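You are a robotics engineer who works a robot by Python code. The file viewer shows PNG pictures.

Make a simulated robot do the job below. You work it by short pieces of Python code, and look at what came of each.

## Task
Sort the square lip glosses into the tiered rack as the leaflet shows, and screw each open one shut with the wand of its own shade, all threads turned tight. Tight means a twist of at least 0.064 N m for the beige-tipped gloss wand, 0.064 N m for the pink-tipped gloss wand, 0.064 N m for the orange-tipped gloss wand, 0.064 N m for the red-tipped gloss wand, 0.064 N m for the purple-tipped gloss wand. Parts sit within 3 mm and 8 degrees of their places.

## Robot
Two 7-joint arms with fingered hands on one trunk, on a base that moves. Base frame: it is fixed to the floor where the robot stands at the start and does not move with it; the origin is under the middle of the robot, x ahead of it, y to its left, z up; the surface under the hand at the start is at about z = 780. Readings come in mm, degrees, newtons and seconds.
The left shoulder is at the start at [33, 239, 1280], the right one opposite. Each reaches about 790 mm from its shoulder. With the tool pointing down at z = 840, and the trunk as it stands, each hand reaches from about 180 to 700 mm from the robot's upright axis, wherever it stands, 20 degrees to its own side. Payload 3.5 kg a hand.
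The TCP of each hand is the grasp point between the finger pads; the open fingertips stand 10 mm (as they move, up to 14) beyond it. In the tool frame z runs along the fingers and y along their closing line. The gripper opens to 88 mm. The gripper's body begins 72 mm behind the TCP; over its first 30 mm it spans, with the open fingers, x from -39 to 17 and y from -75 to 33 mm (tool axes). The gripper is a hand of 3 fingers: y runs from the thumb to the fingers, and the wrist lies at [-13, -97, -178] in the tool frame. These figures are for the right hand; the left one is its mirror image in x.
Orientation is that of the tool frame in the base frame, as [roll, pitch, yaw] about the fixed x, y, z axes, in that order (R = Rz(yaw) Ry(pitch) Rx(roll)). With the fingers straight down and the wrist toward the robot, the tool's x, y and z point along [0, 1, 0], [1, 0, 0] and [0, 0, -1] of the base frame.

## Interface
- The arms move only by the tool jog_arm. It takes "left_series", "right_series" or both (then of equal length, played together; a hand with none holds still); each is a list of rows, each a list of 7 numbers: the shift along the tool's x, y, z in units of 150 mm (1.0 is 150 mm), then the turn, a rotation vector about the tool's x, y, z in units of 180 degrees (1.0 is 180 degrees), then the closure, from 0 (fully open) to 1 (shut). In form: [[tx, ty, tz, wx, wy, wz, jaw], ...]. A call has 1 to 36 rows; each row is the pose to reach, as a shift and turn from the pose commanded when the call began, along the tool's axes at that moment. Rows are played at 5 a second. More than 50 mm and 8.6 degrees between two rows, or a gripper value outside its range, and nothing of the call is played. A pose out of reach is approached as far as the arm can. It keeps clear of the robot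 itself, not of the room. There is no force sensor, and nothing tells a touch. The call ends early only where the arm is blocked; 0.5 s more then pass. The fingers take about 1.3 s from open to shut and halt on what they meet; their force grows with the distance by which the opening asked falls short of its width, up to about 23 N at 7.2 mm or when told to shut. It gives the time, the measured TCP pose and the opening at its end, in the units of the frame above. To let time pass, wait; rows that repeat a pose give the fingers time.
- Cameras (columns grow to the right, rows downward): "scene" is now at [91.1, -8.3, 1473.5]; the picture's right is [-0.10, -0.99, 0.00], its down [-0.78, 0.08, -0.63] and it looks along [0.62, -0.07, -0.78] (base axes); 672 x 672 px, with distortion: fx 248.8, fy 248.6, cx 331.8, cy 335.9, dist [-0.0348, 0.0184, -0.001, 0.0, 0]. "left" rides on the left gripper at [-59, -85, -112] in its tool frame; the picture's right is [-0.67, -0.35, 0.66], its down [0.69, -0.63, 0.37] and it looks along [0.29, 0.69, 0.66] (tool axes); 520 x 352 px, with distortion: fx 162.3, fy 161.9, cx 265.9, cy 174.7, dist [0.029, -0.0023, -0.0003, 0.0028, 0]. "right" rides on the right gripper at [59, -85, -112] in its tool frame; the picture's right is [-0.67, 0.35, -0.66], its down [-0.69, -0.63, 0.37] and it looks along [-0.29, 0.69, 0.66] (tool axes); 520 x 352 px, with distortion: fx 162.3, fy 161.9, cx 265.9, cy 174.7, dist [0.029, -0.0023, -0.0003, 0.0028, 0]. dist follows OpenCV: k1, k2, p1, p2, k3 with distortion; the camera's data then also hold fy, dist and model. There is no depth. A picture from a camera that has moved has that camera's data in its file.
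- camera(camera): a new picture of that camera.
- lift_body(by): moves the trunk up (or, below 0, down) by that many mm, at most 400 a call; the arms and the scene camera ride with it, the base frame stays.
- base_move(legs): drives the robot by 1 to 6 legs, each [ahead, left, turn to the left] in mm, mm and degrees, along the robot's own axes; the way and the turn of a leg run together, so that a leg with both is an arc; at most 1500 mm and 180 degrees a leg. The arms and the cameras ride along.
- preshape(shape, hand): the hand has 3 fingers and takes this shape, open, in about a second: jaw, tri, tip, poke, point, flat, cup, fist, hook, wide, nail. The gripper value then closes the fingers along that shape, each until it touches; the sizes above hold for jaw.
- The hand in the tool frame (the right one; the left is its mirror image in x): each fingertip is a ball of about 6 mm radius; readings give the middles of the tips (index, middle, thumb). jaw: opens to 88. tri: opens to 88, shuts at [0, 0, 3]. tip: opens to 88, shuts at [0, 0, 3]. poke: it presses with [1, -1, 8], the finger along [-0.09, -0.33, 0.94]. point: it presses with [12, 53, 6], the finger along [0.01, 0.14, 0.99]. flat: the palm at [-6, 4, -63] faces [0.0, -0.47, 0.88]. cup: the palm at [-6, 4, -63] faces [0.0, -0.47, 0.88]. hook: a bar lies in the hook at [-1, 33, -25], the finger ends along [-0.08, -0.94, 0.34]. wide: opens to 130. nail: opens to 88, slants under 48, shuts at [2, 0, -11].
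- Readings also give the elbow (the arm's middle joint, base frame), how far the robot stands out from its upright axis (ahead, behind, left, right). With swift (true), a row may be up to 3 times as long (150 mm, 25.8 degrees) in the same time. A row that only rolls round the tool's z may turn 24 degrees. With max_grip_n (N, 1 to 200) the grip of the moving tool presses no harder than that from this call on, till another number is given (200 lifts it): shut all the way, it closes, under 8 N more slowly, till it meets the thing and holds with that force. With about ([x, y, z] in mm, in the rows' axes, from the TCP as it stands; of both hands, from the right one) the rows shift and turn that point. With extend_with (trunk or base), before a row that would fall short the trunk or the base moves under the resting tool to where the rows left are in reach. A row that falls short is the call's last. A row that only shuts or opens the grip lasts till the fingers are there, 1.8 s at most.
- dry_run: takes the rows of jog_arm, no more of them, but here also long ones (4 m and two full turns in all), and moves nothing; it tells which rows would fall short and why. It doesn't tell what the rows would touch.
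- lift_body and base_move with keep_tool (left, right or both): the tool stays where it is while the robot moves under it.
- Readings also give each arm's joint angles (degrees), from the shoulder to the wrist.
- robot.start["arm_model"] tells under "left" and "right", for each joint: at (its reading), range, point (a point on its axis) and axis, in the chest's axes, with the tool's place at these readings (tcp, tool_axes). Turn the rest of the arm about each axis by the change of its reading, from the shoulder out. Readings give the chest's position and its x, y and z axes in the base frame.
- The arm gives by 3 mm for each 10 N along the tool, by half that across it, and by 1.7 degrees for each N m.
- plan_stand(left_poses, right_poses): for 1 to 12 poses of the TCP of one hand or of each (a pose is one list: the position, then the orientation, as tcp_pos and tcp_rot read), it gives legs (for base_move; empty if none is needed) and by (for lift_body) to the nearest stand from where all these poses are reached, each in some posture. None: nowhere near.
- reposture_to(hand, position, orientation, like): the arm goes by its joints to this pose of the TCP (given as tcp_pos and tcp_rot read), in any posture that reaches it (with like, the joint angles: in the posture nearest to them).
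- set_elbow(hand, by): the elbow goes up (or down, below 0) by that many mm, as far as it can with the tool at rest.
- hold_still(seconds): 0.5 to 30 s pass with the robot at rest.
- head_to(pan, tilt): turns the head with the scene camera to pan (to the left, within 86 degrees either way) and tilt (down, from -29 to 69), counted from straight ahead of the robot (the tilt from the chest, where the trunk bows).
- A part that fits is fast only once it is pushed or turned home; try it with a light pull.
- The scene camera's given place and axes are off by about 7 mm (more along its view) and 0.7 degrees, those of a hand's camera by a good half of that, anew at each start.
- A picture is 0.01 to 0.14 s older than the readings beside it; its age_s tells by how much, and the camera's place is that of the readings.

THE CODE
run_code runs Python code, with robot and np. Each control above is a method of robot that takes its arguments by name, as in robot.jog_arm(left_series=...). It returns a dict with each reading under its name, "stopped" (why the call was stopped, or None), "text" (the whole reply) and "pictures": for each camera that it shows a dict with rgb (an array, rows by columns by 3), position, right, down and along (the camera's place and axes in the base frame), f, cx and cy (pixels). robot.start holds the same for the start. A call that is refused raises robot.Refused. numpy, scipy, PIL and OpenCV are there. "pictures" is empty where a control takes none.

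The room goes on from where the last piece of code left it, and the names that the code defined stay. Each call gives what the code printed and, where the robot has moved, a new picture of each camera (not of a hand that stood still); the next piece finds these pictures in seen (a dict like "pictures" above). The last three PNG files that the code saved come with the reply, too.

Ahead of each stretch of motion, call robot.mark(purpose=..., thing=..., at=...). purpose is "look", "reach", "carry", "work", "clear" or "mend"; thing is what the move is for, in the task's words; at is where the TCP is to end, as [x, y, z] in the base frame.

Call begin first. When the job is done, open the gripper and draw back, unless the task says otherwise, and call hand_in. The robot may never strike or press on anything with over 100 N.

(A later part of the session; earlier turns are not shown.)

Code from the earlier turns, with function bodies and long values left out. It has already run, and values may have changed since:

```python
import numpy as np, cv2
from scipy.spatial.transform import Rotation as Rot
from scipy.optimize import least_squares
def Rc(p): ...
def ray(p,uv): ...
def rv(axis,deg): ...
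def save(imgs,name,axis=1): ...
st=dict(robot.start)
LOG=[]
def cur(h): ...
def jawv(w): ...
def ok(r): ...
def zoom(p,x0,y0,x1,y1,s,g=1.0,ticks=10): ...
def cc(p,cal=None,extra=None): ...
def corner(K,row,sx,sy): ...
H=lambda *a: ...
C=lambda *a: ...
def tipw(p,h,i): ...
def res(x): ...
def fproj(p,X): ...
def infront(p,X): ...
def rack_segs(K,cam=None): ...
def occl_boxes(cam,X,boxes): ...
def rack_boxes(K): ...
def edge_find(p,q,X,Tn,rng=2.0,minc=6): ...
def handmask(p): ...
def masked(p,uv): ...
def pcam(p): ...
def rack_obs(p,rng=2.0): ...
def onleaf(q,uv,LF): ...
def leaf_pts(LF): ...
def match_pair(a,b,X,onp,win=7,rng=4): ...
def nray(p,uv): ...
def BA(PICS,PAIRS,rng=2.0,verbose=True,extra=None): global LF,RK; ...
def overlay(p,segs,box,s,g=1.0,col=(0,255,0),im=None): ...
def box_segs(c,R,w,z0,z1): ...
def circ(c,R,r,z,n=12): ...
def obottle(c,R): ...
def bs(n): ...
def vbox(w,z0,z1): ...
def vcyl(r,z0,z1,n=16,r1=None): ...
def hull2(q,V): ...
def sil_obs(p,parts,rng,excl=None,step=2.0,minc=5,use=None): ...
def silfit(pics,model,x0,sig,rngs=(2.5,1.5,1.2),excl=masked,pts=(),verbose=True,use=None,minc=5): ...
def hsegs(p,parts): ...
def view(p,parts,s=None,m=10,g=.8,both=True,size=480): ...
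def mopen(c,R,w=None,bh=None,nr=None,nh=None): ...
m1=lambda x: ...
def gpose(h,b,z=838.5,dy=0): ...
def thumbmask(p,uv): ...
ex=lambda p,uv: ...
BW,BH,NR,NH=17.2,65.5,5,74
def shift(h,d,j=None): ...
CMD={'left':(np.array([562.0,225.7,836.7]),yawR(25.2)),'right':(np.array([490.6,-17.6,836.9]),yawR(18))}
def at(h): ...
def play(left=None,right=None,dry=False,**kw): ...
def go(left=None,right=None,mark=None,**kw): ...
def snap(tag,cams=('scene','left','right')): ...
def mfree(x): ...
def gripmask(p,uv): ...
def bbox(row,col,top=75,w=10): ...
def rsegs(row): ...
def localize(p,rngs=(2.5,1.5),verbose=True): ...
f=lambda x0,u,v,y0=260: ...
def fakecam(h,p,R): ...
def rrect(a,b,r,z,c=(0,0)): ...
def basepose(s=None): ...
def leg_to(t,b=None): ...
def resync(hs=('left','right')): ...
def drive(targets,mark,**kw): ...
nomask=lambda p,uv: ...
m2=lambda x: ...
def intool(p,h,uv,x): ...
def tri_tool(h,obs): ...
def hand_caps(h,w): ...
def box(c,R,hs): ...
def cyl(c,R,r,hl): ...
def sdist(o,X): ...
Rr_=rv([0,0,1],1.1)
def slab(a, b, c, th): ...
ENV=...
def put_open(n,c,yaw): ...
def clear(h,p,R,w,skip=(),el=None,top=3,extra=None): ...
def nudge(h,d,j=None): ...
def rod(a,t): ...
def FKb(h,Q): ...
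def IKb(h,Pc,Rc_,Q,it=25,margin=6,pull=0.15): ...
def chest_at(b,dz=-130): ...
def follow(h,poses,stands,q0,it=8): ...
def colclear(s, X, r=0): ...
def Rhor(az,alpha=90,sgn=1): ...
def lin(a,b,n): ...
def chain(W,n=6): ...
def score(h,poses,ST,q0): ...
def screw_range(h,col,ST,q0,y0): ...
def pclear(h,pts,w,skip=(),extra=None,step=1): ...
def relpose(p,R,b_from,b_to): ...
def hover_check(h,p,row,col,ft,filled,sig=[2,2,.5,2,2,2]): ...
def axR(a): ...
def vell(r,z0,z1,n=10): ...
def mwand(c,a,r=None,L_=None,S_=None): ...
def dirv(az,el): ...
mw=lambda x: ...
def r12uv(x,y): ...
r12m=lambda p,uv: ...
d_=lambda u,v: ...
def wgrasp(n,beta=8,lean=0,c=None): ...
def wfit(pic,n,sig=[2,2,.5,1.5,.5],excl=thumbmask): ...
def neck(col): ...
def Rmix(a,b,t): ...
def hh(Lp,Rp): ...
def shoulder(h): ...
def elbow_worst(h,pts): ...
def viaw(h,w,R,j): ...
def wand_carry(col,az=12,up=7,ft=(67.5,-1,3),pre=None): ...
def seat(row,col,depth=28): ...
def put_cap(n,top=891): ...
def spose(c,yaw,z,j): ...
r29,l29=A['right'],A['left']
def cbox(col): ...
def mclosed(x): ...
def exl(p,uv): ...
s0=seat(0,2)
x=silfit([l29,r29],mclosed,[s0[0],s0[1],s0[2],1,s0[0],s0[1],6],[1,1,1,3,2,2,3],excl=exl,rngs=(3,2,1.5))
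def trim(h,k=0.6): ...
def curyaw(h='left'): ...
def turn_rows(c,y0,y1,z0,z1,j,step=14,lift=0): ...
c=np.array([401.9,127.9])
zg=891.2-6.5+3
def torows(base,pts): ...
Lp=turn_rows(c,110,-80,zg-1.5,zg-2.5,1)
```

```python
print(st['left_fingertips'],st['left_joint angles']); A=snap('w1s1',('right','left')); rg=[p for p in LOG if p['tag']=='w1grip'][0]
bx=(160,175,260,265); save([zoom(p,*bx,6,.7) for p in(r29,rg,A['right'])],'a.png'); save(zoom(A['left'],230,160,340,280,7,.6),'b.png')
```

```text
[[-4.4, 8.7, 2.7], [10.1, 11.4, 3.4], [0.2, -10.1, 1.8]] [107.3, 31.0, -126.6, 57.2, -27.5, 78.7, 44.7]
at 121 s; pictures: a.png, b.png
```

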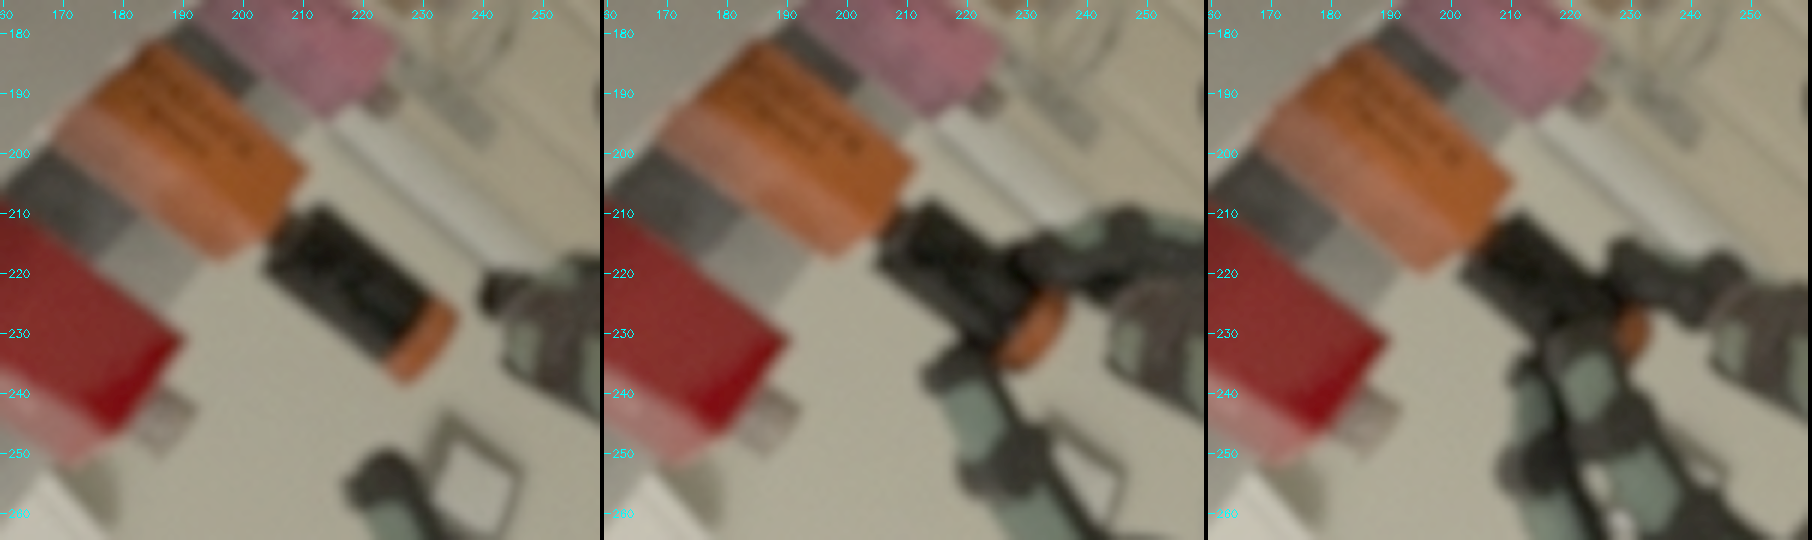

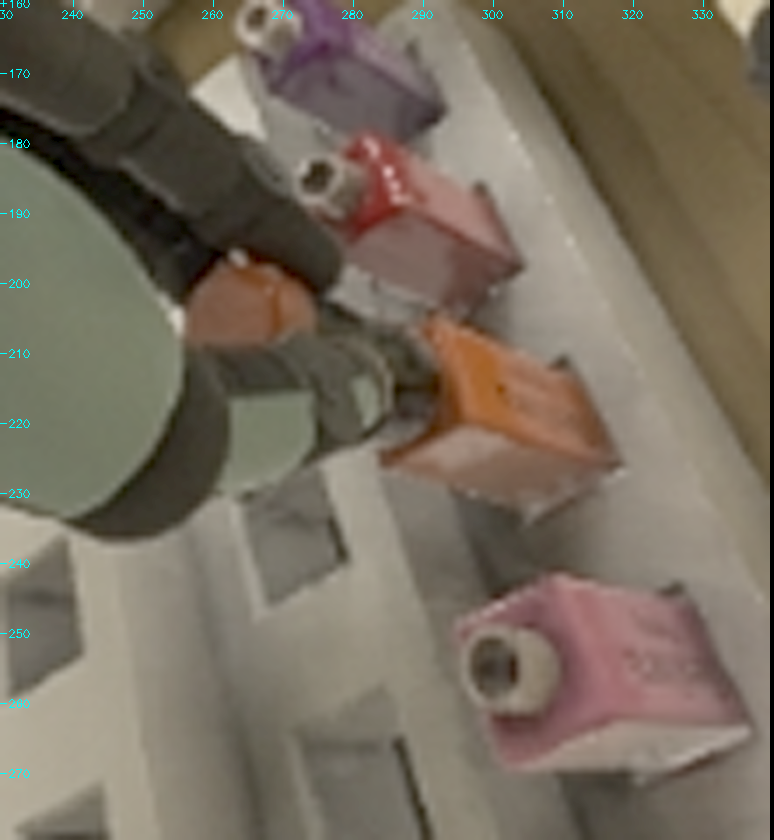

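```python
def axis_profile(p,col,z0=845,z1=900,off=0):
    q=pcam(p); s=seat(0,col); d=s[:2]-q['position'][:2]; d/=np.linalg.norm(d); n=np.array([-d[1],d[0]])
    zs=np.arange(z0,z1,.2); ts=np.arange(-16,16,.2); X=np.array([[*(s[:2]+n*t),z] for z in zs[::-1] for t in ts[::-1]])
    m=fproj(q,X).reshape(len(zs),len(ts),2).astype(np.float32); im=cv2.remap(p['rgb'],m[...,0],m[...,1],cv2.INTER_CUBIC); im=cv2.resize(im,None,fx=2,fy=2); im=(255*(im/255.)**.7).astype(np.uint8)
    for z in range(z0,z1,5): v=int((z1-z)*10); cv2.line(im,(0,v),(12,v),(0,255,255),1); cv2.putText(im,str(z),(14,v+4),0,.4,(0,255,255),1)
    return im
def regrip(c,z,y0=-80,y1=110,w=27,zprev=None):
    zp=CMD['left'][0][2] if zprev is None else zprev
    return [spose(c,y0,zp,jawv(w))]+turn_rows(c,y0,y1,zp,z,jawv(w),step=19,lift=7)
zg2=zg-2.5
go(left=regrip(c,zg2),mark=('work','orange-tipped gloss wand: turn the hand back for the next stroke')); ra=snap('w1b1',('right',))['right']; print(st['left_joint angles'])
go(left=[spose(c,110,zg2,1)]+turn_rows(c,110,-80,zg2-.3,zg2-1.8,1),mark=('work','orange-tipped gloss wand: screw it shut')); A=snap('w1s2',('right','left')); print(st['left_fingertips'],st['left_joint angles'])
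save([axis_profile(p,2) for p in(r29,[p for p in LOG if p['tag']=='w1s1'][0],ra,A['right'])],'a.png'); save(zoom(A['left'],230,160,340,280,7,.6),'b.png')
```

```text
Traceback (most recent call last):
  File "code71", line 12, in <module>
    go(left=regrip(c,zg2),mark=('work','orange-tipped gloss wand: turn the hand back for the next stroke')); ra=snap('w1b1',('right',))['right']; print(st['left_joint angles'])
    ~~^^^^^^^^^^^^^^^^^^^^^^^^^^^^^^^^^^^^^^^^^^^^^^^^^^^^^^^^^^^^^^^^^^^^^^^^^^^^^^^^^^^^^^^^^^^^^^^^^^^^^
  File "code18", line 24, in go
    return play(left,right,**kw)
  File "code18", line 15, in play
    r=upd(robot.jog_arm(**{h+'_series':torows(CMD[h],D[h][i:i+m]) for h in D},**kw))
          ~~~~~~~~~~~~~^^^^^^^^^^^^^^^^^^^^^^^^^^^^^^^^^^^^^^^^^^^^^^^^^^^^^^^^^^^^
Refused: row 3 steps farther than a row can; nothing moved
at 121 s; pictures: scene
```

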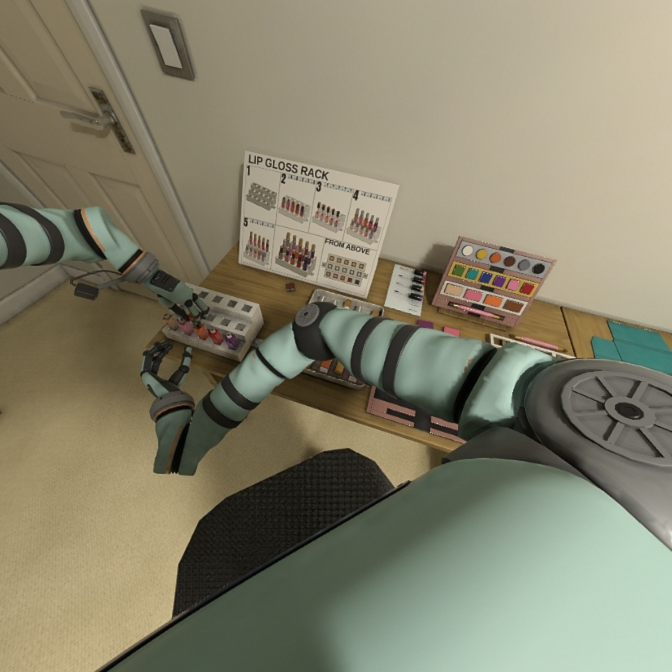

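```python
def regrip(c,z,y0=-80,y1=110,w=27,lift=7):
    zp=CMD['left'][0][2]; j=jawv(w); a,b=y0+12,y1-10; n=int(np.ceil((b-a)/19))
    return [spose(c,y0,zp,j),spose(c,y0+4,zp+lift*.6,j),spose(c,a,zp+lift,j)]+[spose(c,y,zp+lift,j) for y in np.linspace(a,b,n+1)[1:]]+[spose(c,y1-3,z+lift*.5,j),spose(c,y1,z,j)]
go(left=regrip(c,zg2),mark=('work','orange-tipped gloss wand: turn the hand back for the next stroke')); ra=snap('w1b1',('right',))['right']; print(st['left_joint angles'])
go(left=[spose(c,110,zg2,1)]+turn_rows(c,110,-80,zg2-.3,zg2-1.8,1),mark=('work','orange-tipped gloss wand: screw it shut')); A=snap('w1s2',('right','left')); print(st['left_fingertips'],st['left_joint angles'])
save([axis_profile(p,2) for p in(r29,[p for p in LOG if p['tag']=='w1s1'][0],ra,A['right'])],'a.png'); save(zoom(A['left'],230,160,340,280,7,.6),'b.png')
```

```text
left [402.6 127.2 884.3] err [-0.71 -1.21 -0.9 ] [0. 0. 0.] w 25.0 t 125.5
[123.6, 13.1, -134.6, 77.0, 132.7, -79.7, 162.2]
left [399.9 126.  885.1] err [-0.52 -1.64  1.7 ] [ 0.02 -0.1  -0.  ] w 10.3 t 131.1
[[-5.0, 12.3, 2.4], [8.3, 11.1, 3.9], [-1.1, -10.6, 1.6]] [107.9, 30.4, -128.1, 57.1, -25.8, 78.5, 44.0]
at 131 s; pictures: scene, a.png, b.png
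```

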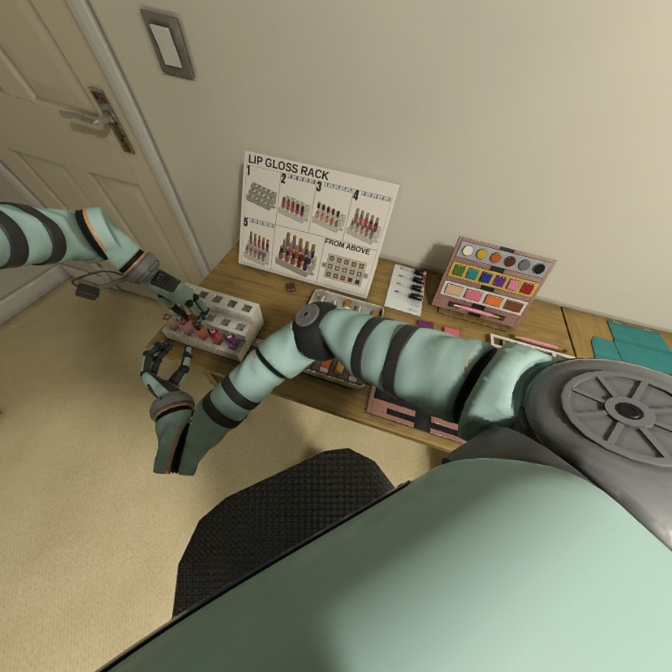

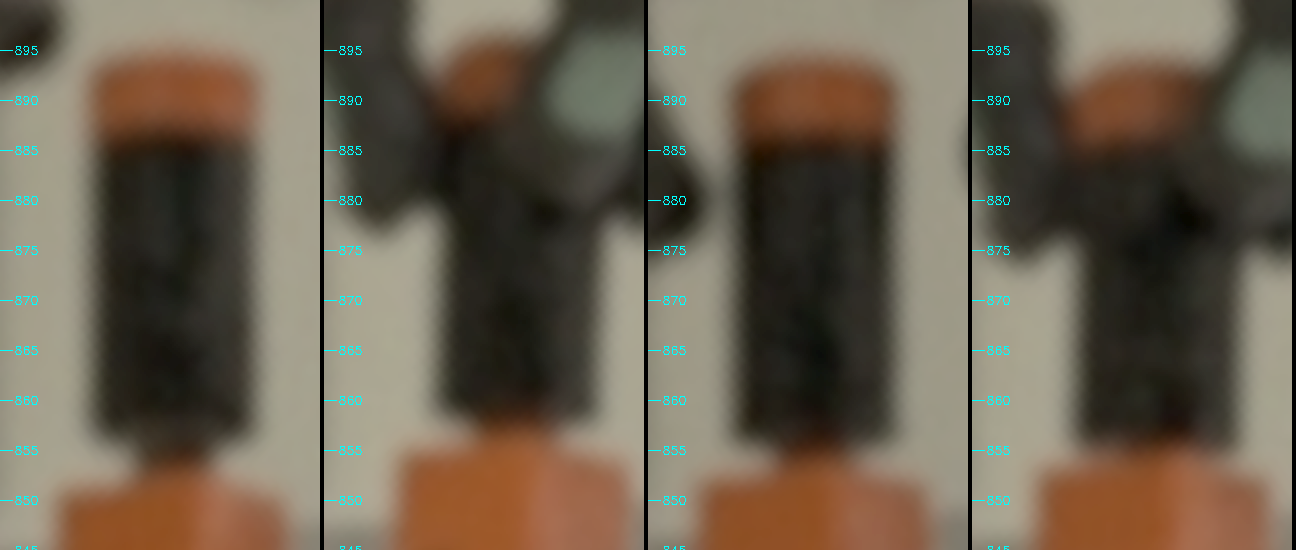

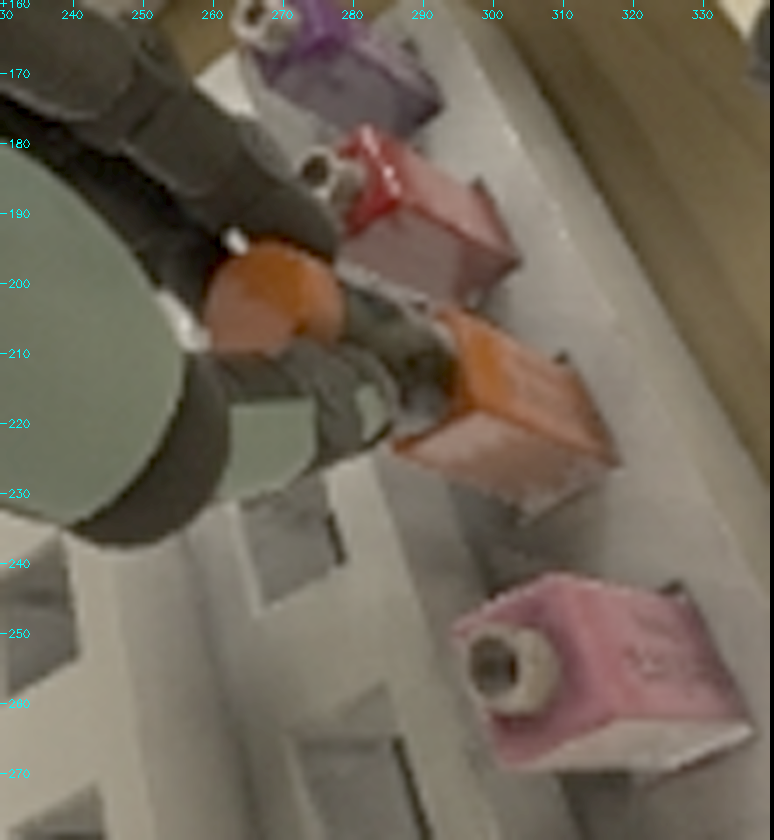

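```python
zg3=zg2-1.3
go(left=regrip(c,zg3,y1=112)+[spose(c,112,zg3,1)]+turn_rows(c,112,-90,zg3-.6,zg3-2.2,1),mark=('work','orange-tipped gloss wand: screw it shut')); A3=snap('w1s3',('right','left')); print(st['left_fingertips'],st['left_joint angles'])
save([axis_profile(p,2) for p in(r29,ra,A['right'],A3['right'])],'a.png'); save(zoom(A3['left'],230,160,340,280,7,.6),'b.png')
```

```text
left [400.1 127.2 882.4] err [-0.3 -0.7  0.7] [-0.   0.1  0.2] w 9.9 t 140.0
[[-6.2, 10.4, 2.5], [9.7, 10.6, 3.5], [-1.9, -11.3, 2.1]] [104.0, 27.2, -123.0, 48.7, -37.4, 90.5, 35.0]
at 140 s; pictures: scene, left, a.png, b.png
```

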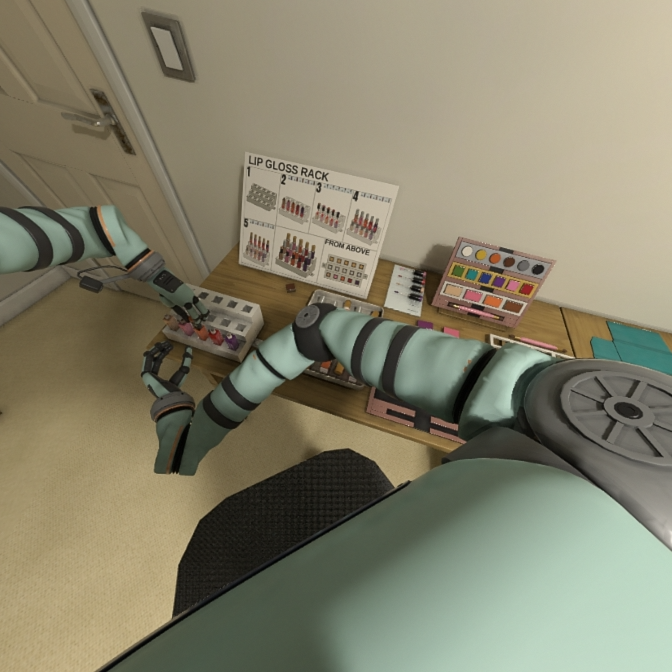

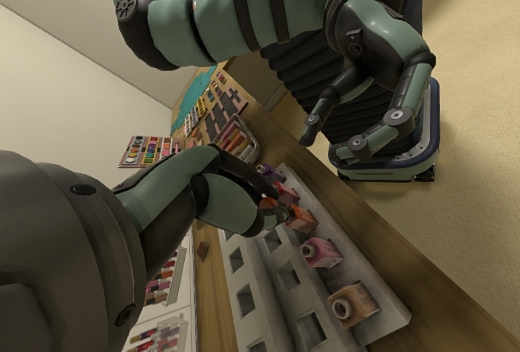

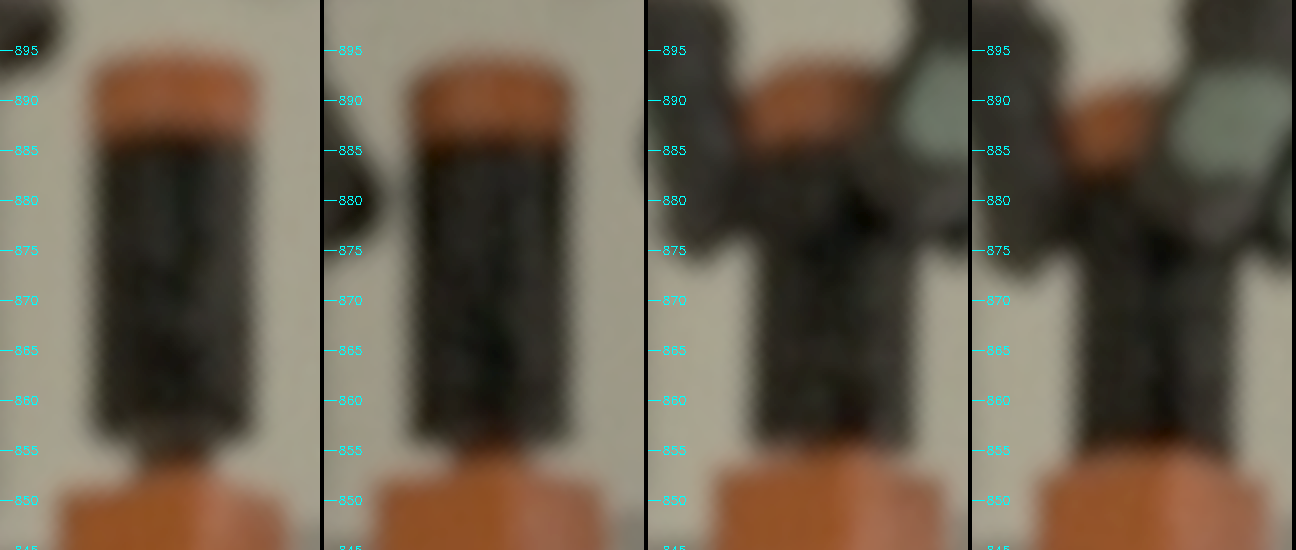

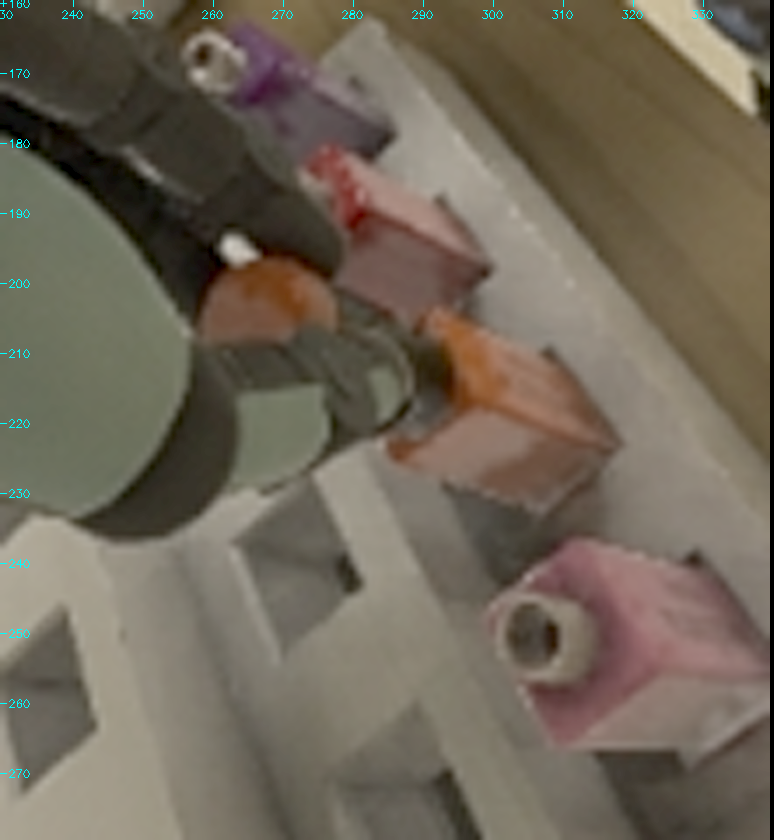

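```python
zg4=zg3-1.6
go(left=regrip(c,zg4,y0=-90,y1=112),mark=('work','orange-tipped gloss wand: turn the hand back for the next stroke')); rb=snap('w1b3',('right',))['right']
go(left=[spose(c,112,zg4,1)]+turn_rows(c,112,-90,zg4-.6,zg4-2.0,1),mark=('work','orange-tipped gloss wand: screw it shut')); A4=snap('w1s4',('right','left')); print(st['left_fingertips'],st['left_joint angles'])
save([axis_profile(p,2) for p in(r29,ra,rb,A4['right'])],'a.png'); save([zoom(p['left'],240,170,330,250,7,.6) for p in(A3,A4)],'b.png')
```

```text
left [403.  127.6 882.4] err [-0.29 -0.86  0.1 ] [-0.06 -0.13 -0.  ] w 26.6 t 145.0
left [401.7 127.3 881.7] err [ 1.3 -0.6  1.4] [-0.2  0.1  0.1] w 3.3 t 150.0
[[-4.1, 14.3, 3.9], [7.7, -5.6, -4.3], [-16.4, 7.6, -4.3]] [104.9, 26.9, -124.9, 48.5, -35.3, 90.8, 33.8]
at 150 s; pictures: scene, left, a.png, b.png
```

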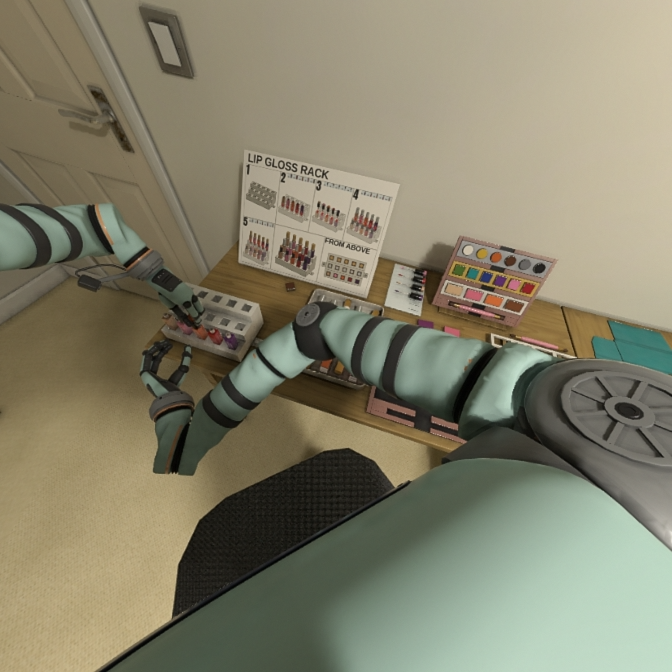

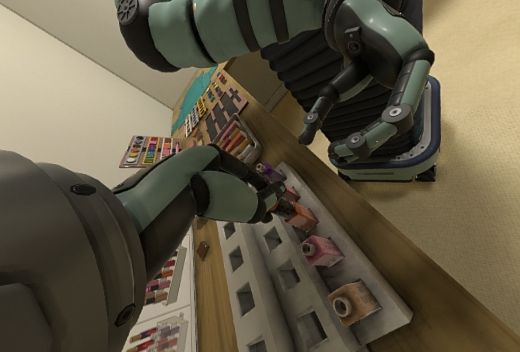

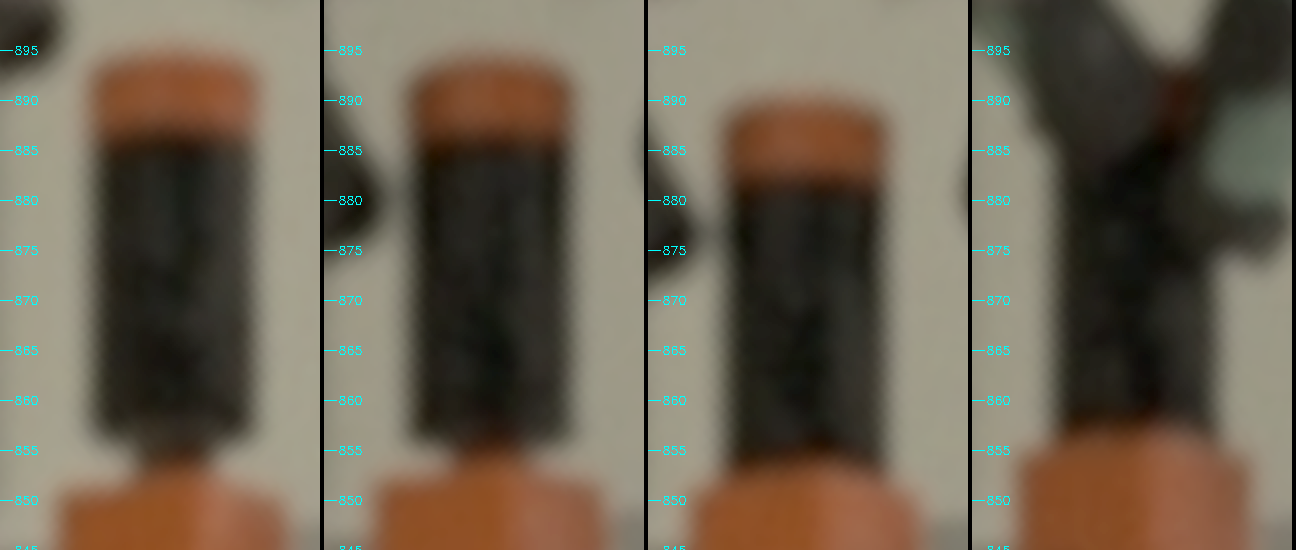

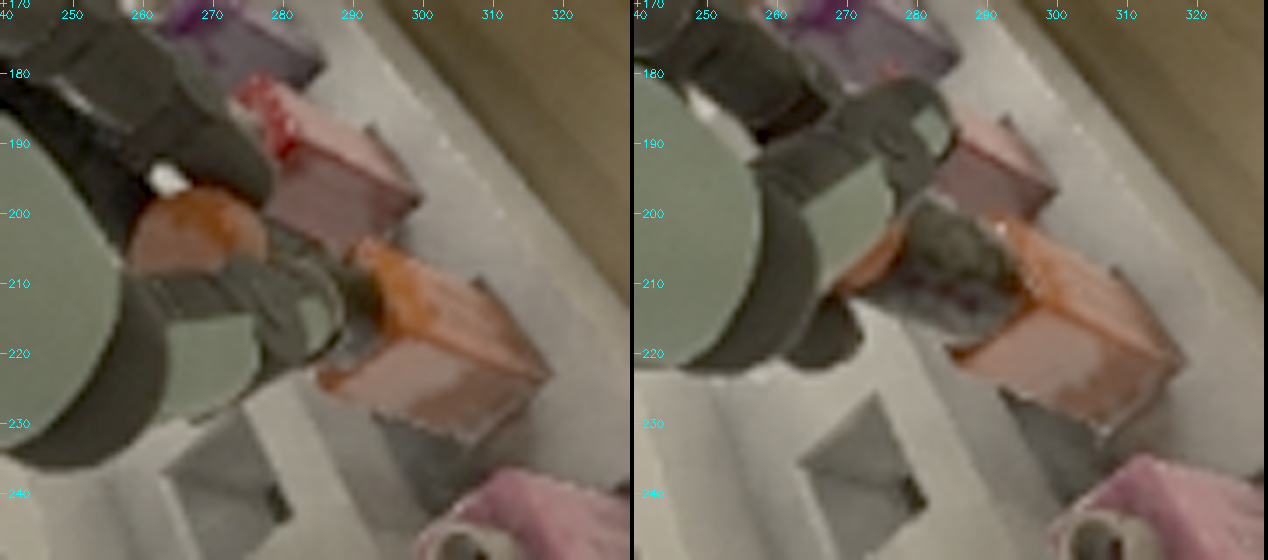

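```python
p0,R0=CMD['left']
go(left=[(p0,R0,jawv(28))],mark=('work','orange-tipped gloss wand: loosen the fingers')); print(st['left_fingertips']); A5=snap('w1open4',('right','left'))
save([axis_profile(p,2) for p in(r29,rb,A5['right'])],'a.png'); save([zoom(p['left'],240,170,330,250,7,.6) for p in(A4,A5)],'b.png')
```

```text
left [399.7 126.6 880.8] err [-0.7 -1.3  0.5] [ 0.1  0.2 -0.1] w 29.0 t 151.7
[[-5.0, 19.9, 3.9], [8.7, 20.1, 2.6], [0.1, -20.7, 3.9]]
at 152 s; pictures: scene, left, a.png, b.png
```

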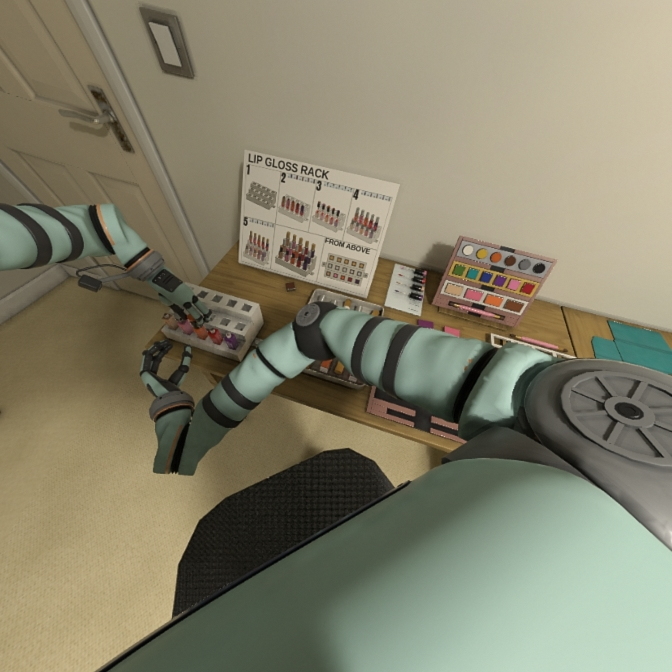

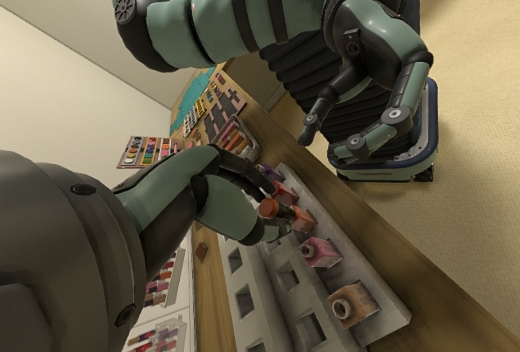

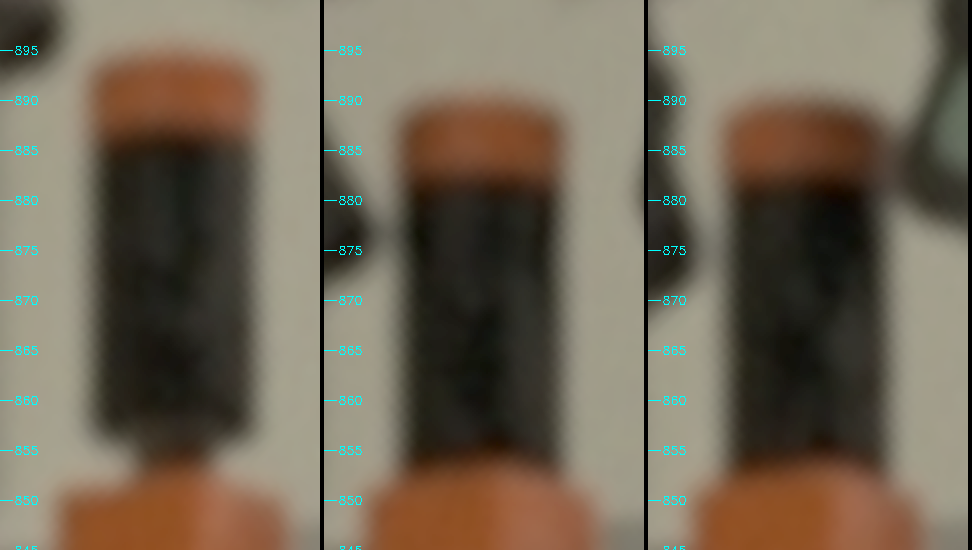

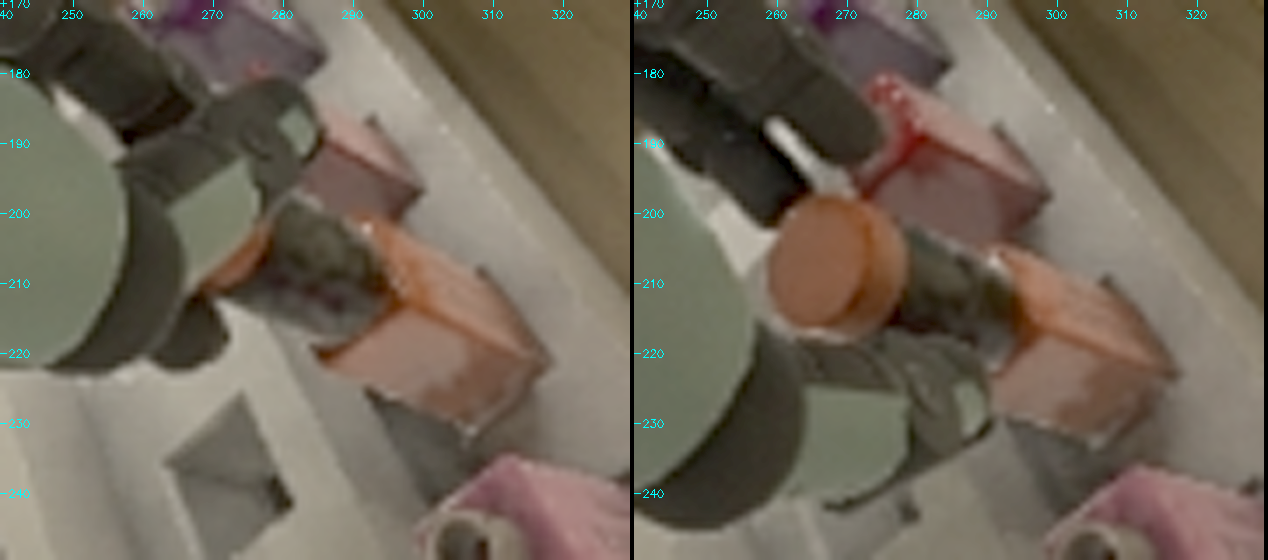

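```python
zt=886.9-7.5+3-1
j=jawv(28)
go(left=[spose(c,y,zt,j) for y in(-84,-70,-52,-34,-24,-20)]+[spose(c,-20,zt,1)],mark=('work','orange-tipped gloss wand: turn it tight'),max_grip_n=200)
TT=[]
def rec(tag):
    a=snap(tag,('left','right')); TT.append((tag,a,dict(st),curyaw())); print('   tips',st['left_fingertips'],'q',st['left_joint angles'])
rec('t0')
for y in(-28,-36,-44):
    go(left=[spose(c,y,zt,1)]); rec('t%d'%y)
save([zoom(t[1]['left'],245,175,325,245,5,.6) for t in TT],'a.png')
```

```text
left [401.5 124.  882.4] err [ 0.11 -2.49  1.  ] [ 0.15 -0.16 -0.1 ] w 10.0 t 154.4
   tips [[-5.6, 8.2, 3.7], [9.0, 12.0, 4.3], [-0.3, -15.3, 2.1]] q [118.0, 41.8, -134.1, 92.1, -2.3, 13.0, 107.7]
left [399.4 125.8 881.5] err [-1.8  -0.78  0.1 ] [-0.  -0.  -0.2] w 10.4 t 155.1
   tips [[-4.9, 4.9, 2.6], [9.1, 11.4, 2.9], [-0.7, -10.3, 0.9]] q [115.5, 42.6, -131.3, 88.5, -7.1, 21.4, 100.2]
left [399.2 125.4 881.1] err [-1.82 -1.29 -0.3 ] [-0.2 -0.1 -0.1] w 7.2 t 155.8
   tips [[-3.1, 2.1, 1.2], [11.6, 10.7, 4.0], [-2.0, -5.9, 0.7]] q [113.1, 42.6, -128.6, 84.4, -11.4, 30.2, 92.4]
left [399.6 125.3 881.9] err [-1.26 -1.52  0.5 ] [ 0.07  0.07 -0.2 ] w 3.9 t 156.6
   tips [[-6.3, 2.8, 2.4], [9.4, 9.1, 3.5], [-2.5, -4.0, 1.1]] q [111.3, 41.8, -126.7, 80.1, -15.5, 39.0, 84.5]
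at 157 s; pictures: scene, left, a.png
```

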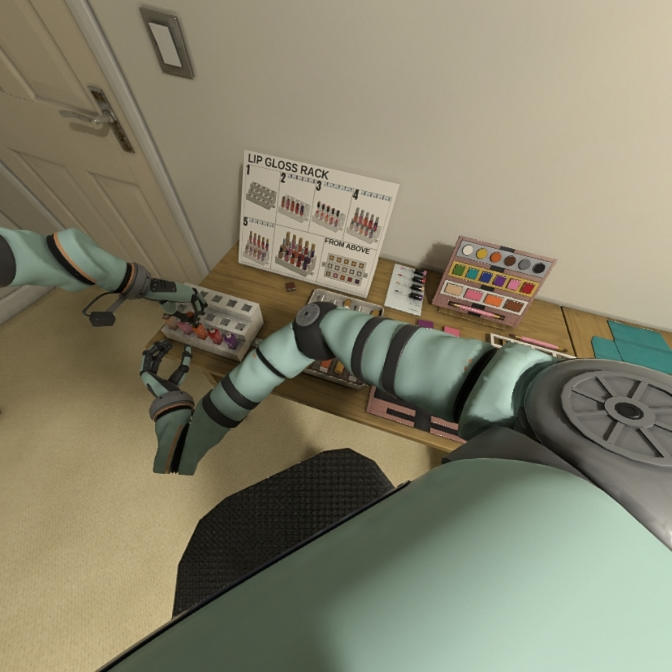

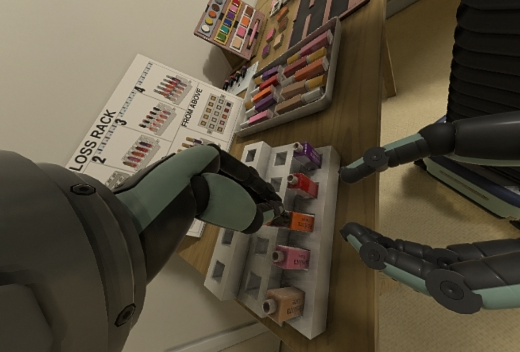

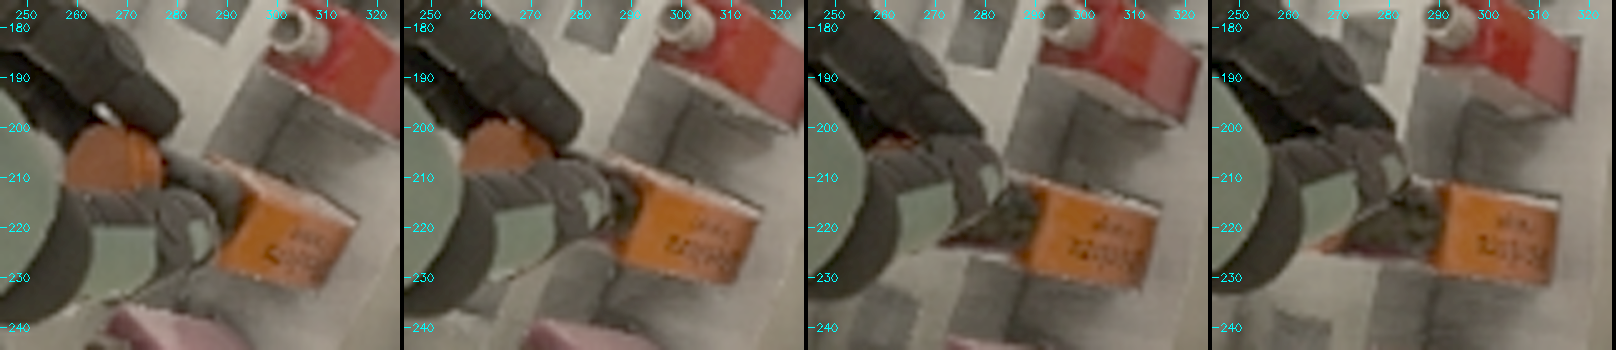

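```python
def circum(T):
    T=np.array(T)[:,:2]; A_=2*(T[1:]-T[0]); b=(T[1:]**2).sum(1)-(T[0]**2).sum(); c_=np.linalg.solve(A_,b); return c_.round(1),round(float(np.linalg.norm(T[0]-c_)),1)
def campose(p,boxes=None):
    p['boxes']=[cbox(k) for k in range(5)] if boxes is None else boxes; s_=p['sig']; p['sig']=np.r_[2,2,2,.6,.6,.6]; localize(p,verbose=False); p['sig']=s_; q=pcam(p); p['boxes']=[]; return q['position'],Rc(q)
def rotdiff(a,b):
    (pa,Ra),(pb,Rb)=campose(a),campose(b); return (pb-pa).round(2),np.degrees(Rot.from_matrix(Rb@Ra.T).as_rotvec()).round(2)
p0,R0=CMD['left']; go(left=[(p0,R0,jawv(28))],mark=('work','orange-tipped gloss wand: turn it tight')); rec('open')
print('spring back',rotdiff(TT[-2][1]['left'],TT[-1][1]['left']))
def capfit(l,r,col,top=886.9,h='left'):
    s0=seat(0,col); pics=[p for p in(l,r) if p is not None]
    if l is not None: l['boxes']=[cbox(k) for k in range(5)]; localize(l,verbose=False); l['boxes']=[]
    x=silfit(pics,mclosed,[s0[0],s0[1],s0[2],0,s0[0],s0[1],top-33-BH-s0[2]],[1,1,1,5,2,2,1.5],excl=thumbmask,rngs=(3,2,1.5))
    p,R=cur(h); print('cap in tool',R.T@(np.r_[x[4:6],p[2]]-p),'top',round(x[2]+BH+x[6]+33,1)); return x
x=capfit(TT[-1][1]['left'],TT[-1][1]['right'],2); save([view(TT[-1][1][k],mclosed(x),size=500) for k in('left','right')],'a.png')
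```

```text
left [400.7 125.4 880.7] err [-0.16 -1.42 -0.7 ] [ 0.07  0.07 -0.1 ] w 28.0 t 158.5
   tips [[-5.2, 20.5, 3.3], [9.5, 20.4, 3.3], [0.3, -21.4, 2.6]] q [111.3, 41.6, -126.7, 79.9, -15.4, 38.9, 84.7]
spring back (array([ 1.21,  1.22, -1.06]), array([-0.19, -0.06, -0.04]))
[403.09 128.01 786.78  -1.6  402.9  128.1    3.01] sd [0.3  0.16 0.42 1.69 0.43 0.28 0.53] n [25, 66] rms 0.84
cap in tool [ 3.47 -0.3   0.  ] top 888.3
at 159 s; pictures: scene, left, a.png
```

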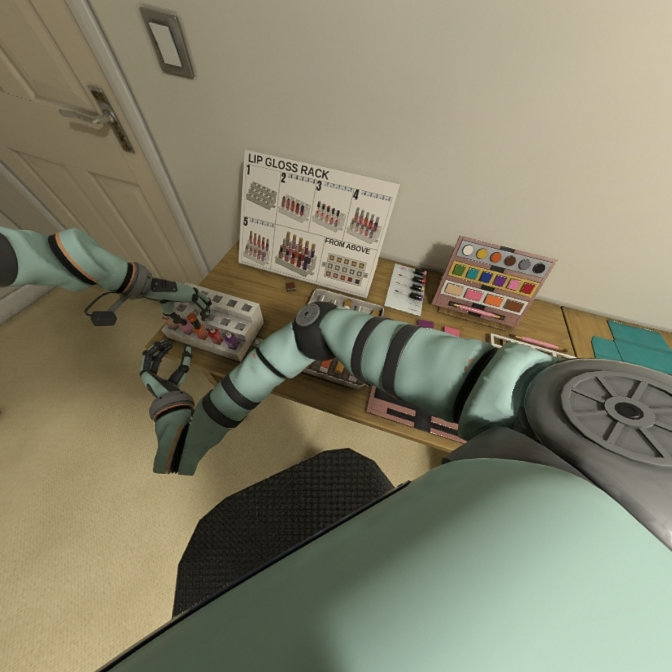

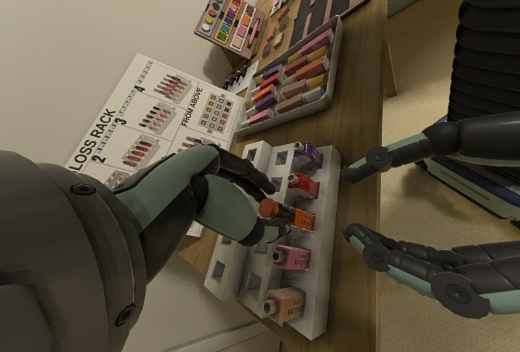

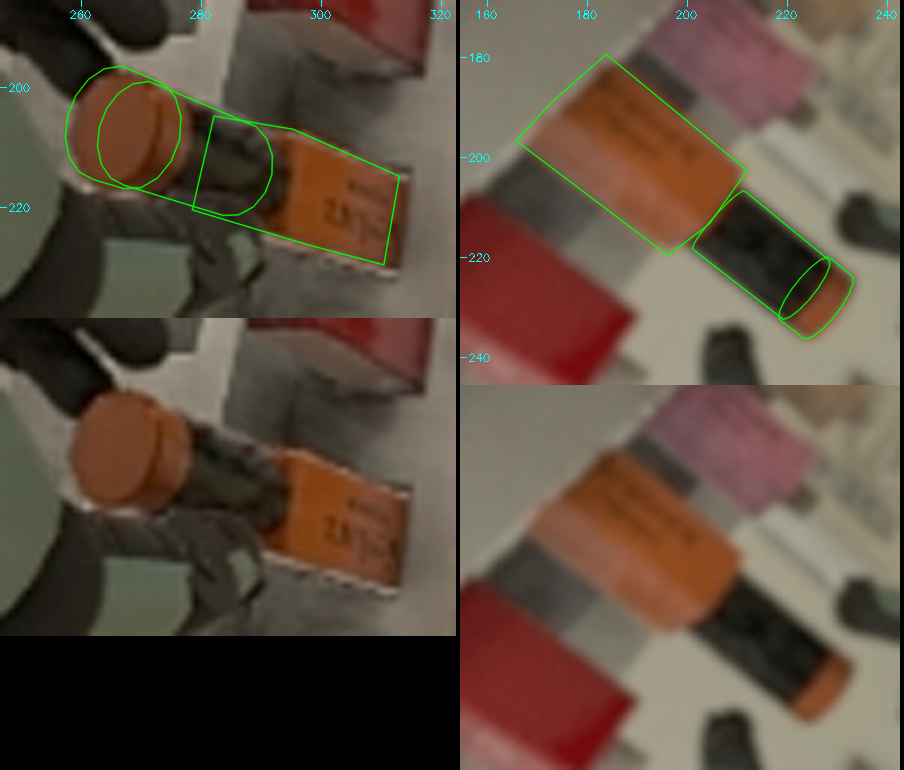

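```python
SOFF=np.array([0.,0,0])
p0,R0=CMD['left']; c2=(p0+R0@np.array([3.0,0,0]))[:2]; y0=curyaw()
go(left=[spose(c2,y0,zt,jawv(22)),spose(c2,y0,zt,1)],mark=('work','orange-tipped gloss wand: turn it tight')); rec('g2'); print(circum(st['left_fingertips']))
go(left=[spose(c2,y0-d,zt,1) for d in(6,12)]); rec('g2a'); print(circum(st['left_fingertips']))
save([zoom(t[1]['left'],245,175,325,245,6,.6) for t in TT[-3:]],'a.png')
```

```text
left [403.  129.1 882.1] err [0.06 0.12 0.7 ] [ 0.07  0.07 -0.1 ] w 12.6 t 160.0
   tips [[-5.6, 13.3, 3.4], [8.2, 5.9, 4.7], [0.4, -16.8, 2.7]] q [111.1, 41.3, -126.6, 78.9, -15.6, 39.7, 84.4]
(array([-5. , -2.2]), 15.5)
left [402.7 128.6 881.9] err [-0.24 -0.38  0.5 ] [-0.22 -0.03 -0.2 ] w 8.2 t 160.9
   tips [[-2.8, 10.8, 2.9], [9.7, 4.9, 1.6], [-0.9, -12.5, 2.1]] q [108.5, 39.1, -124.0, 71.6, -21.1, 53.4, 72.0]
(array([-0.6, -0.7]), 11.8)
at 161 s; pictures: scene, left, a.png
```

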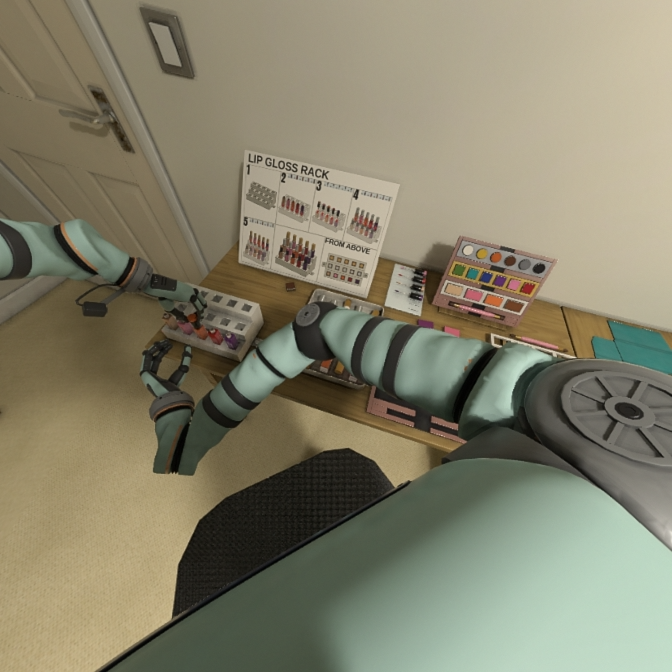

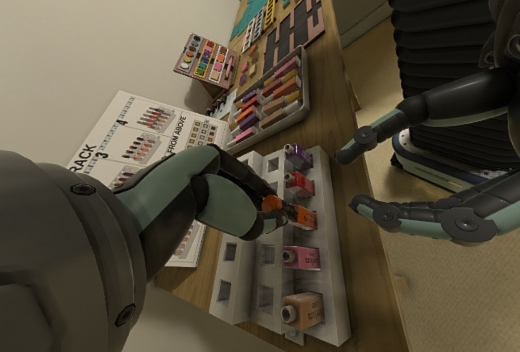

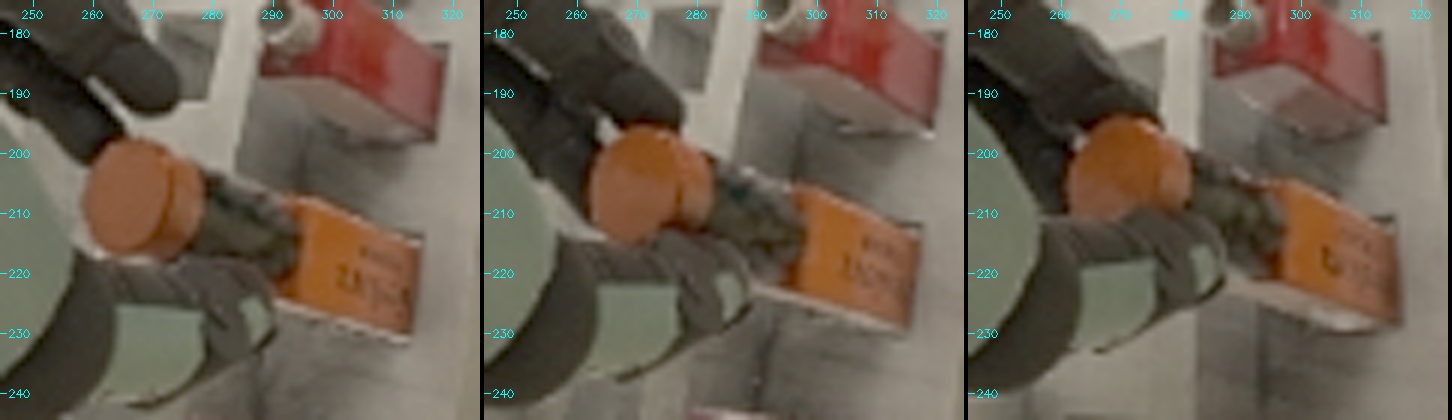

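```python
go(left=[spose(c2,y0-d,zt,1) for d in(18,24)]); rec('g2b'); print(circum(st['left_fingertips']))
p0,R0=CMD['left']; go(left=[(p0,R0,jawv(26))]); rec('open2')
print('spring back',rotdiff(TT[-2][1]['left'],TT[-1][1]['left']))
def imrot(a,b,excl=None):
    """camera motion between two near pictures from tracked features: rotation (world) and shift, depth from rack/table/floor"""
    ga,gb=[cv2.cvtColor(p['rgb'],cv2.COLOR_RGB2GRAY) for p in(a,b)]; m=(~handmask(a)).astype(np.uint8); m[185:250,250:330]=0
    f=cv2.goodFeaturesToTrack(ga,400,0.01,5,mask=m); g,ok_,_=cv2.calcOpticalFlowPyrLK(ga,gb,f,None,winSize=(13,13),maxLevel=2)
    f,g=f[ok_[:,0]>0,0],g[ok_[:,0]>0,0]; q=pcam(a); v=ray(q,f); t=np.full(len(f),20.); hit=np.zeros(len(f),bool)
    OBJ=list(ENV.values())+[box([0,0,-50],np.eye(3),[5000,5000,50])]
    for _ in range(80): d=np.min([sdist(o,q['position']+v*t[:,None]) for o in OBJ],0); t+=np.clip(d,0,300)
    X=q['position']+v*t[:,None]; keep=(X[:,2]>700)&(X[:,0]>345); X,g=X[keep],g[keep]
    sol=least_squares(lambda d:(fproj(cc(a,extra=a.get('dx',0)+d),X)-g).ravel()/.1,np.zeros(6),loss='cauchy'); sd=np.sqrt(np.diag(np.linalg.inv(sol.jac.T@sol.jac)))
    return (Rc(q)@sol.x[:3]).round(2),(Rc(q)@sol.x[3:]).round(3),len(X),sd[3:].round(3)
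print(imrot(TT[-2][1]['left'],TT[-1][1]['left'])); print(imrot(TT[3][1]['left'],TT[4][1]['left']))
save([zoom(t[1]['left'],245,175,325,245,6,.6) for t in TT[-3:]],'a.png'); save([axis_profile(p,2) for p in(rb,A5['right'],TT[-2][1]['right'],TT[-1][1]['right'])],'b.png')
```

```text
left [403.  129.4 881.6] err [0.06 0.42 0.2 ] [-0.04  0.09  0.3 ] w 7.2 t 161.6
   tips [[-5.9, 11.3, 4.0], [9.6, 3.1, 1.7], [-3.8, -12.4, 2.1]] q [106.6, 35.7, -122.6, 63.7, -26.7, 66.7, 59.7]
(array([-2.1, -0.3]), 12.2)
left [403.8 127.4 882.3] err [ 0.86 -1.58  0.9 ] [-0.04  0.09  0.2 ] w 27.5 t 163.0
   tips [[-5.2, 19.1, 2.9], [9.8, 17.5, 3.1], [0.7, -20.0, 1.9]] q [106.7, 35.6, -122.6, 63.9, -26.7, 66.6, 59.8]
spring back (array([-0.02, -0.88,  0.45]), array([ 0.12,  0.11, -0.15]))
(array([-0.2 , -0.66,  0.23]), array([ 0.04,  0.04, -0.15]), 297, array([0.  , 0.01, 0.01]))
(array([ 1.28, -0.21, -0.74]), array([0.03, 0.01, 0.14]), 342, array([0.01, 0.01, 0.  ]))
at 163 s; pictures: scene, left, a.png, b.png
```

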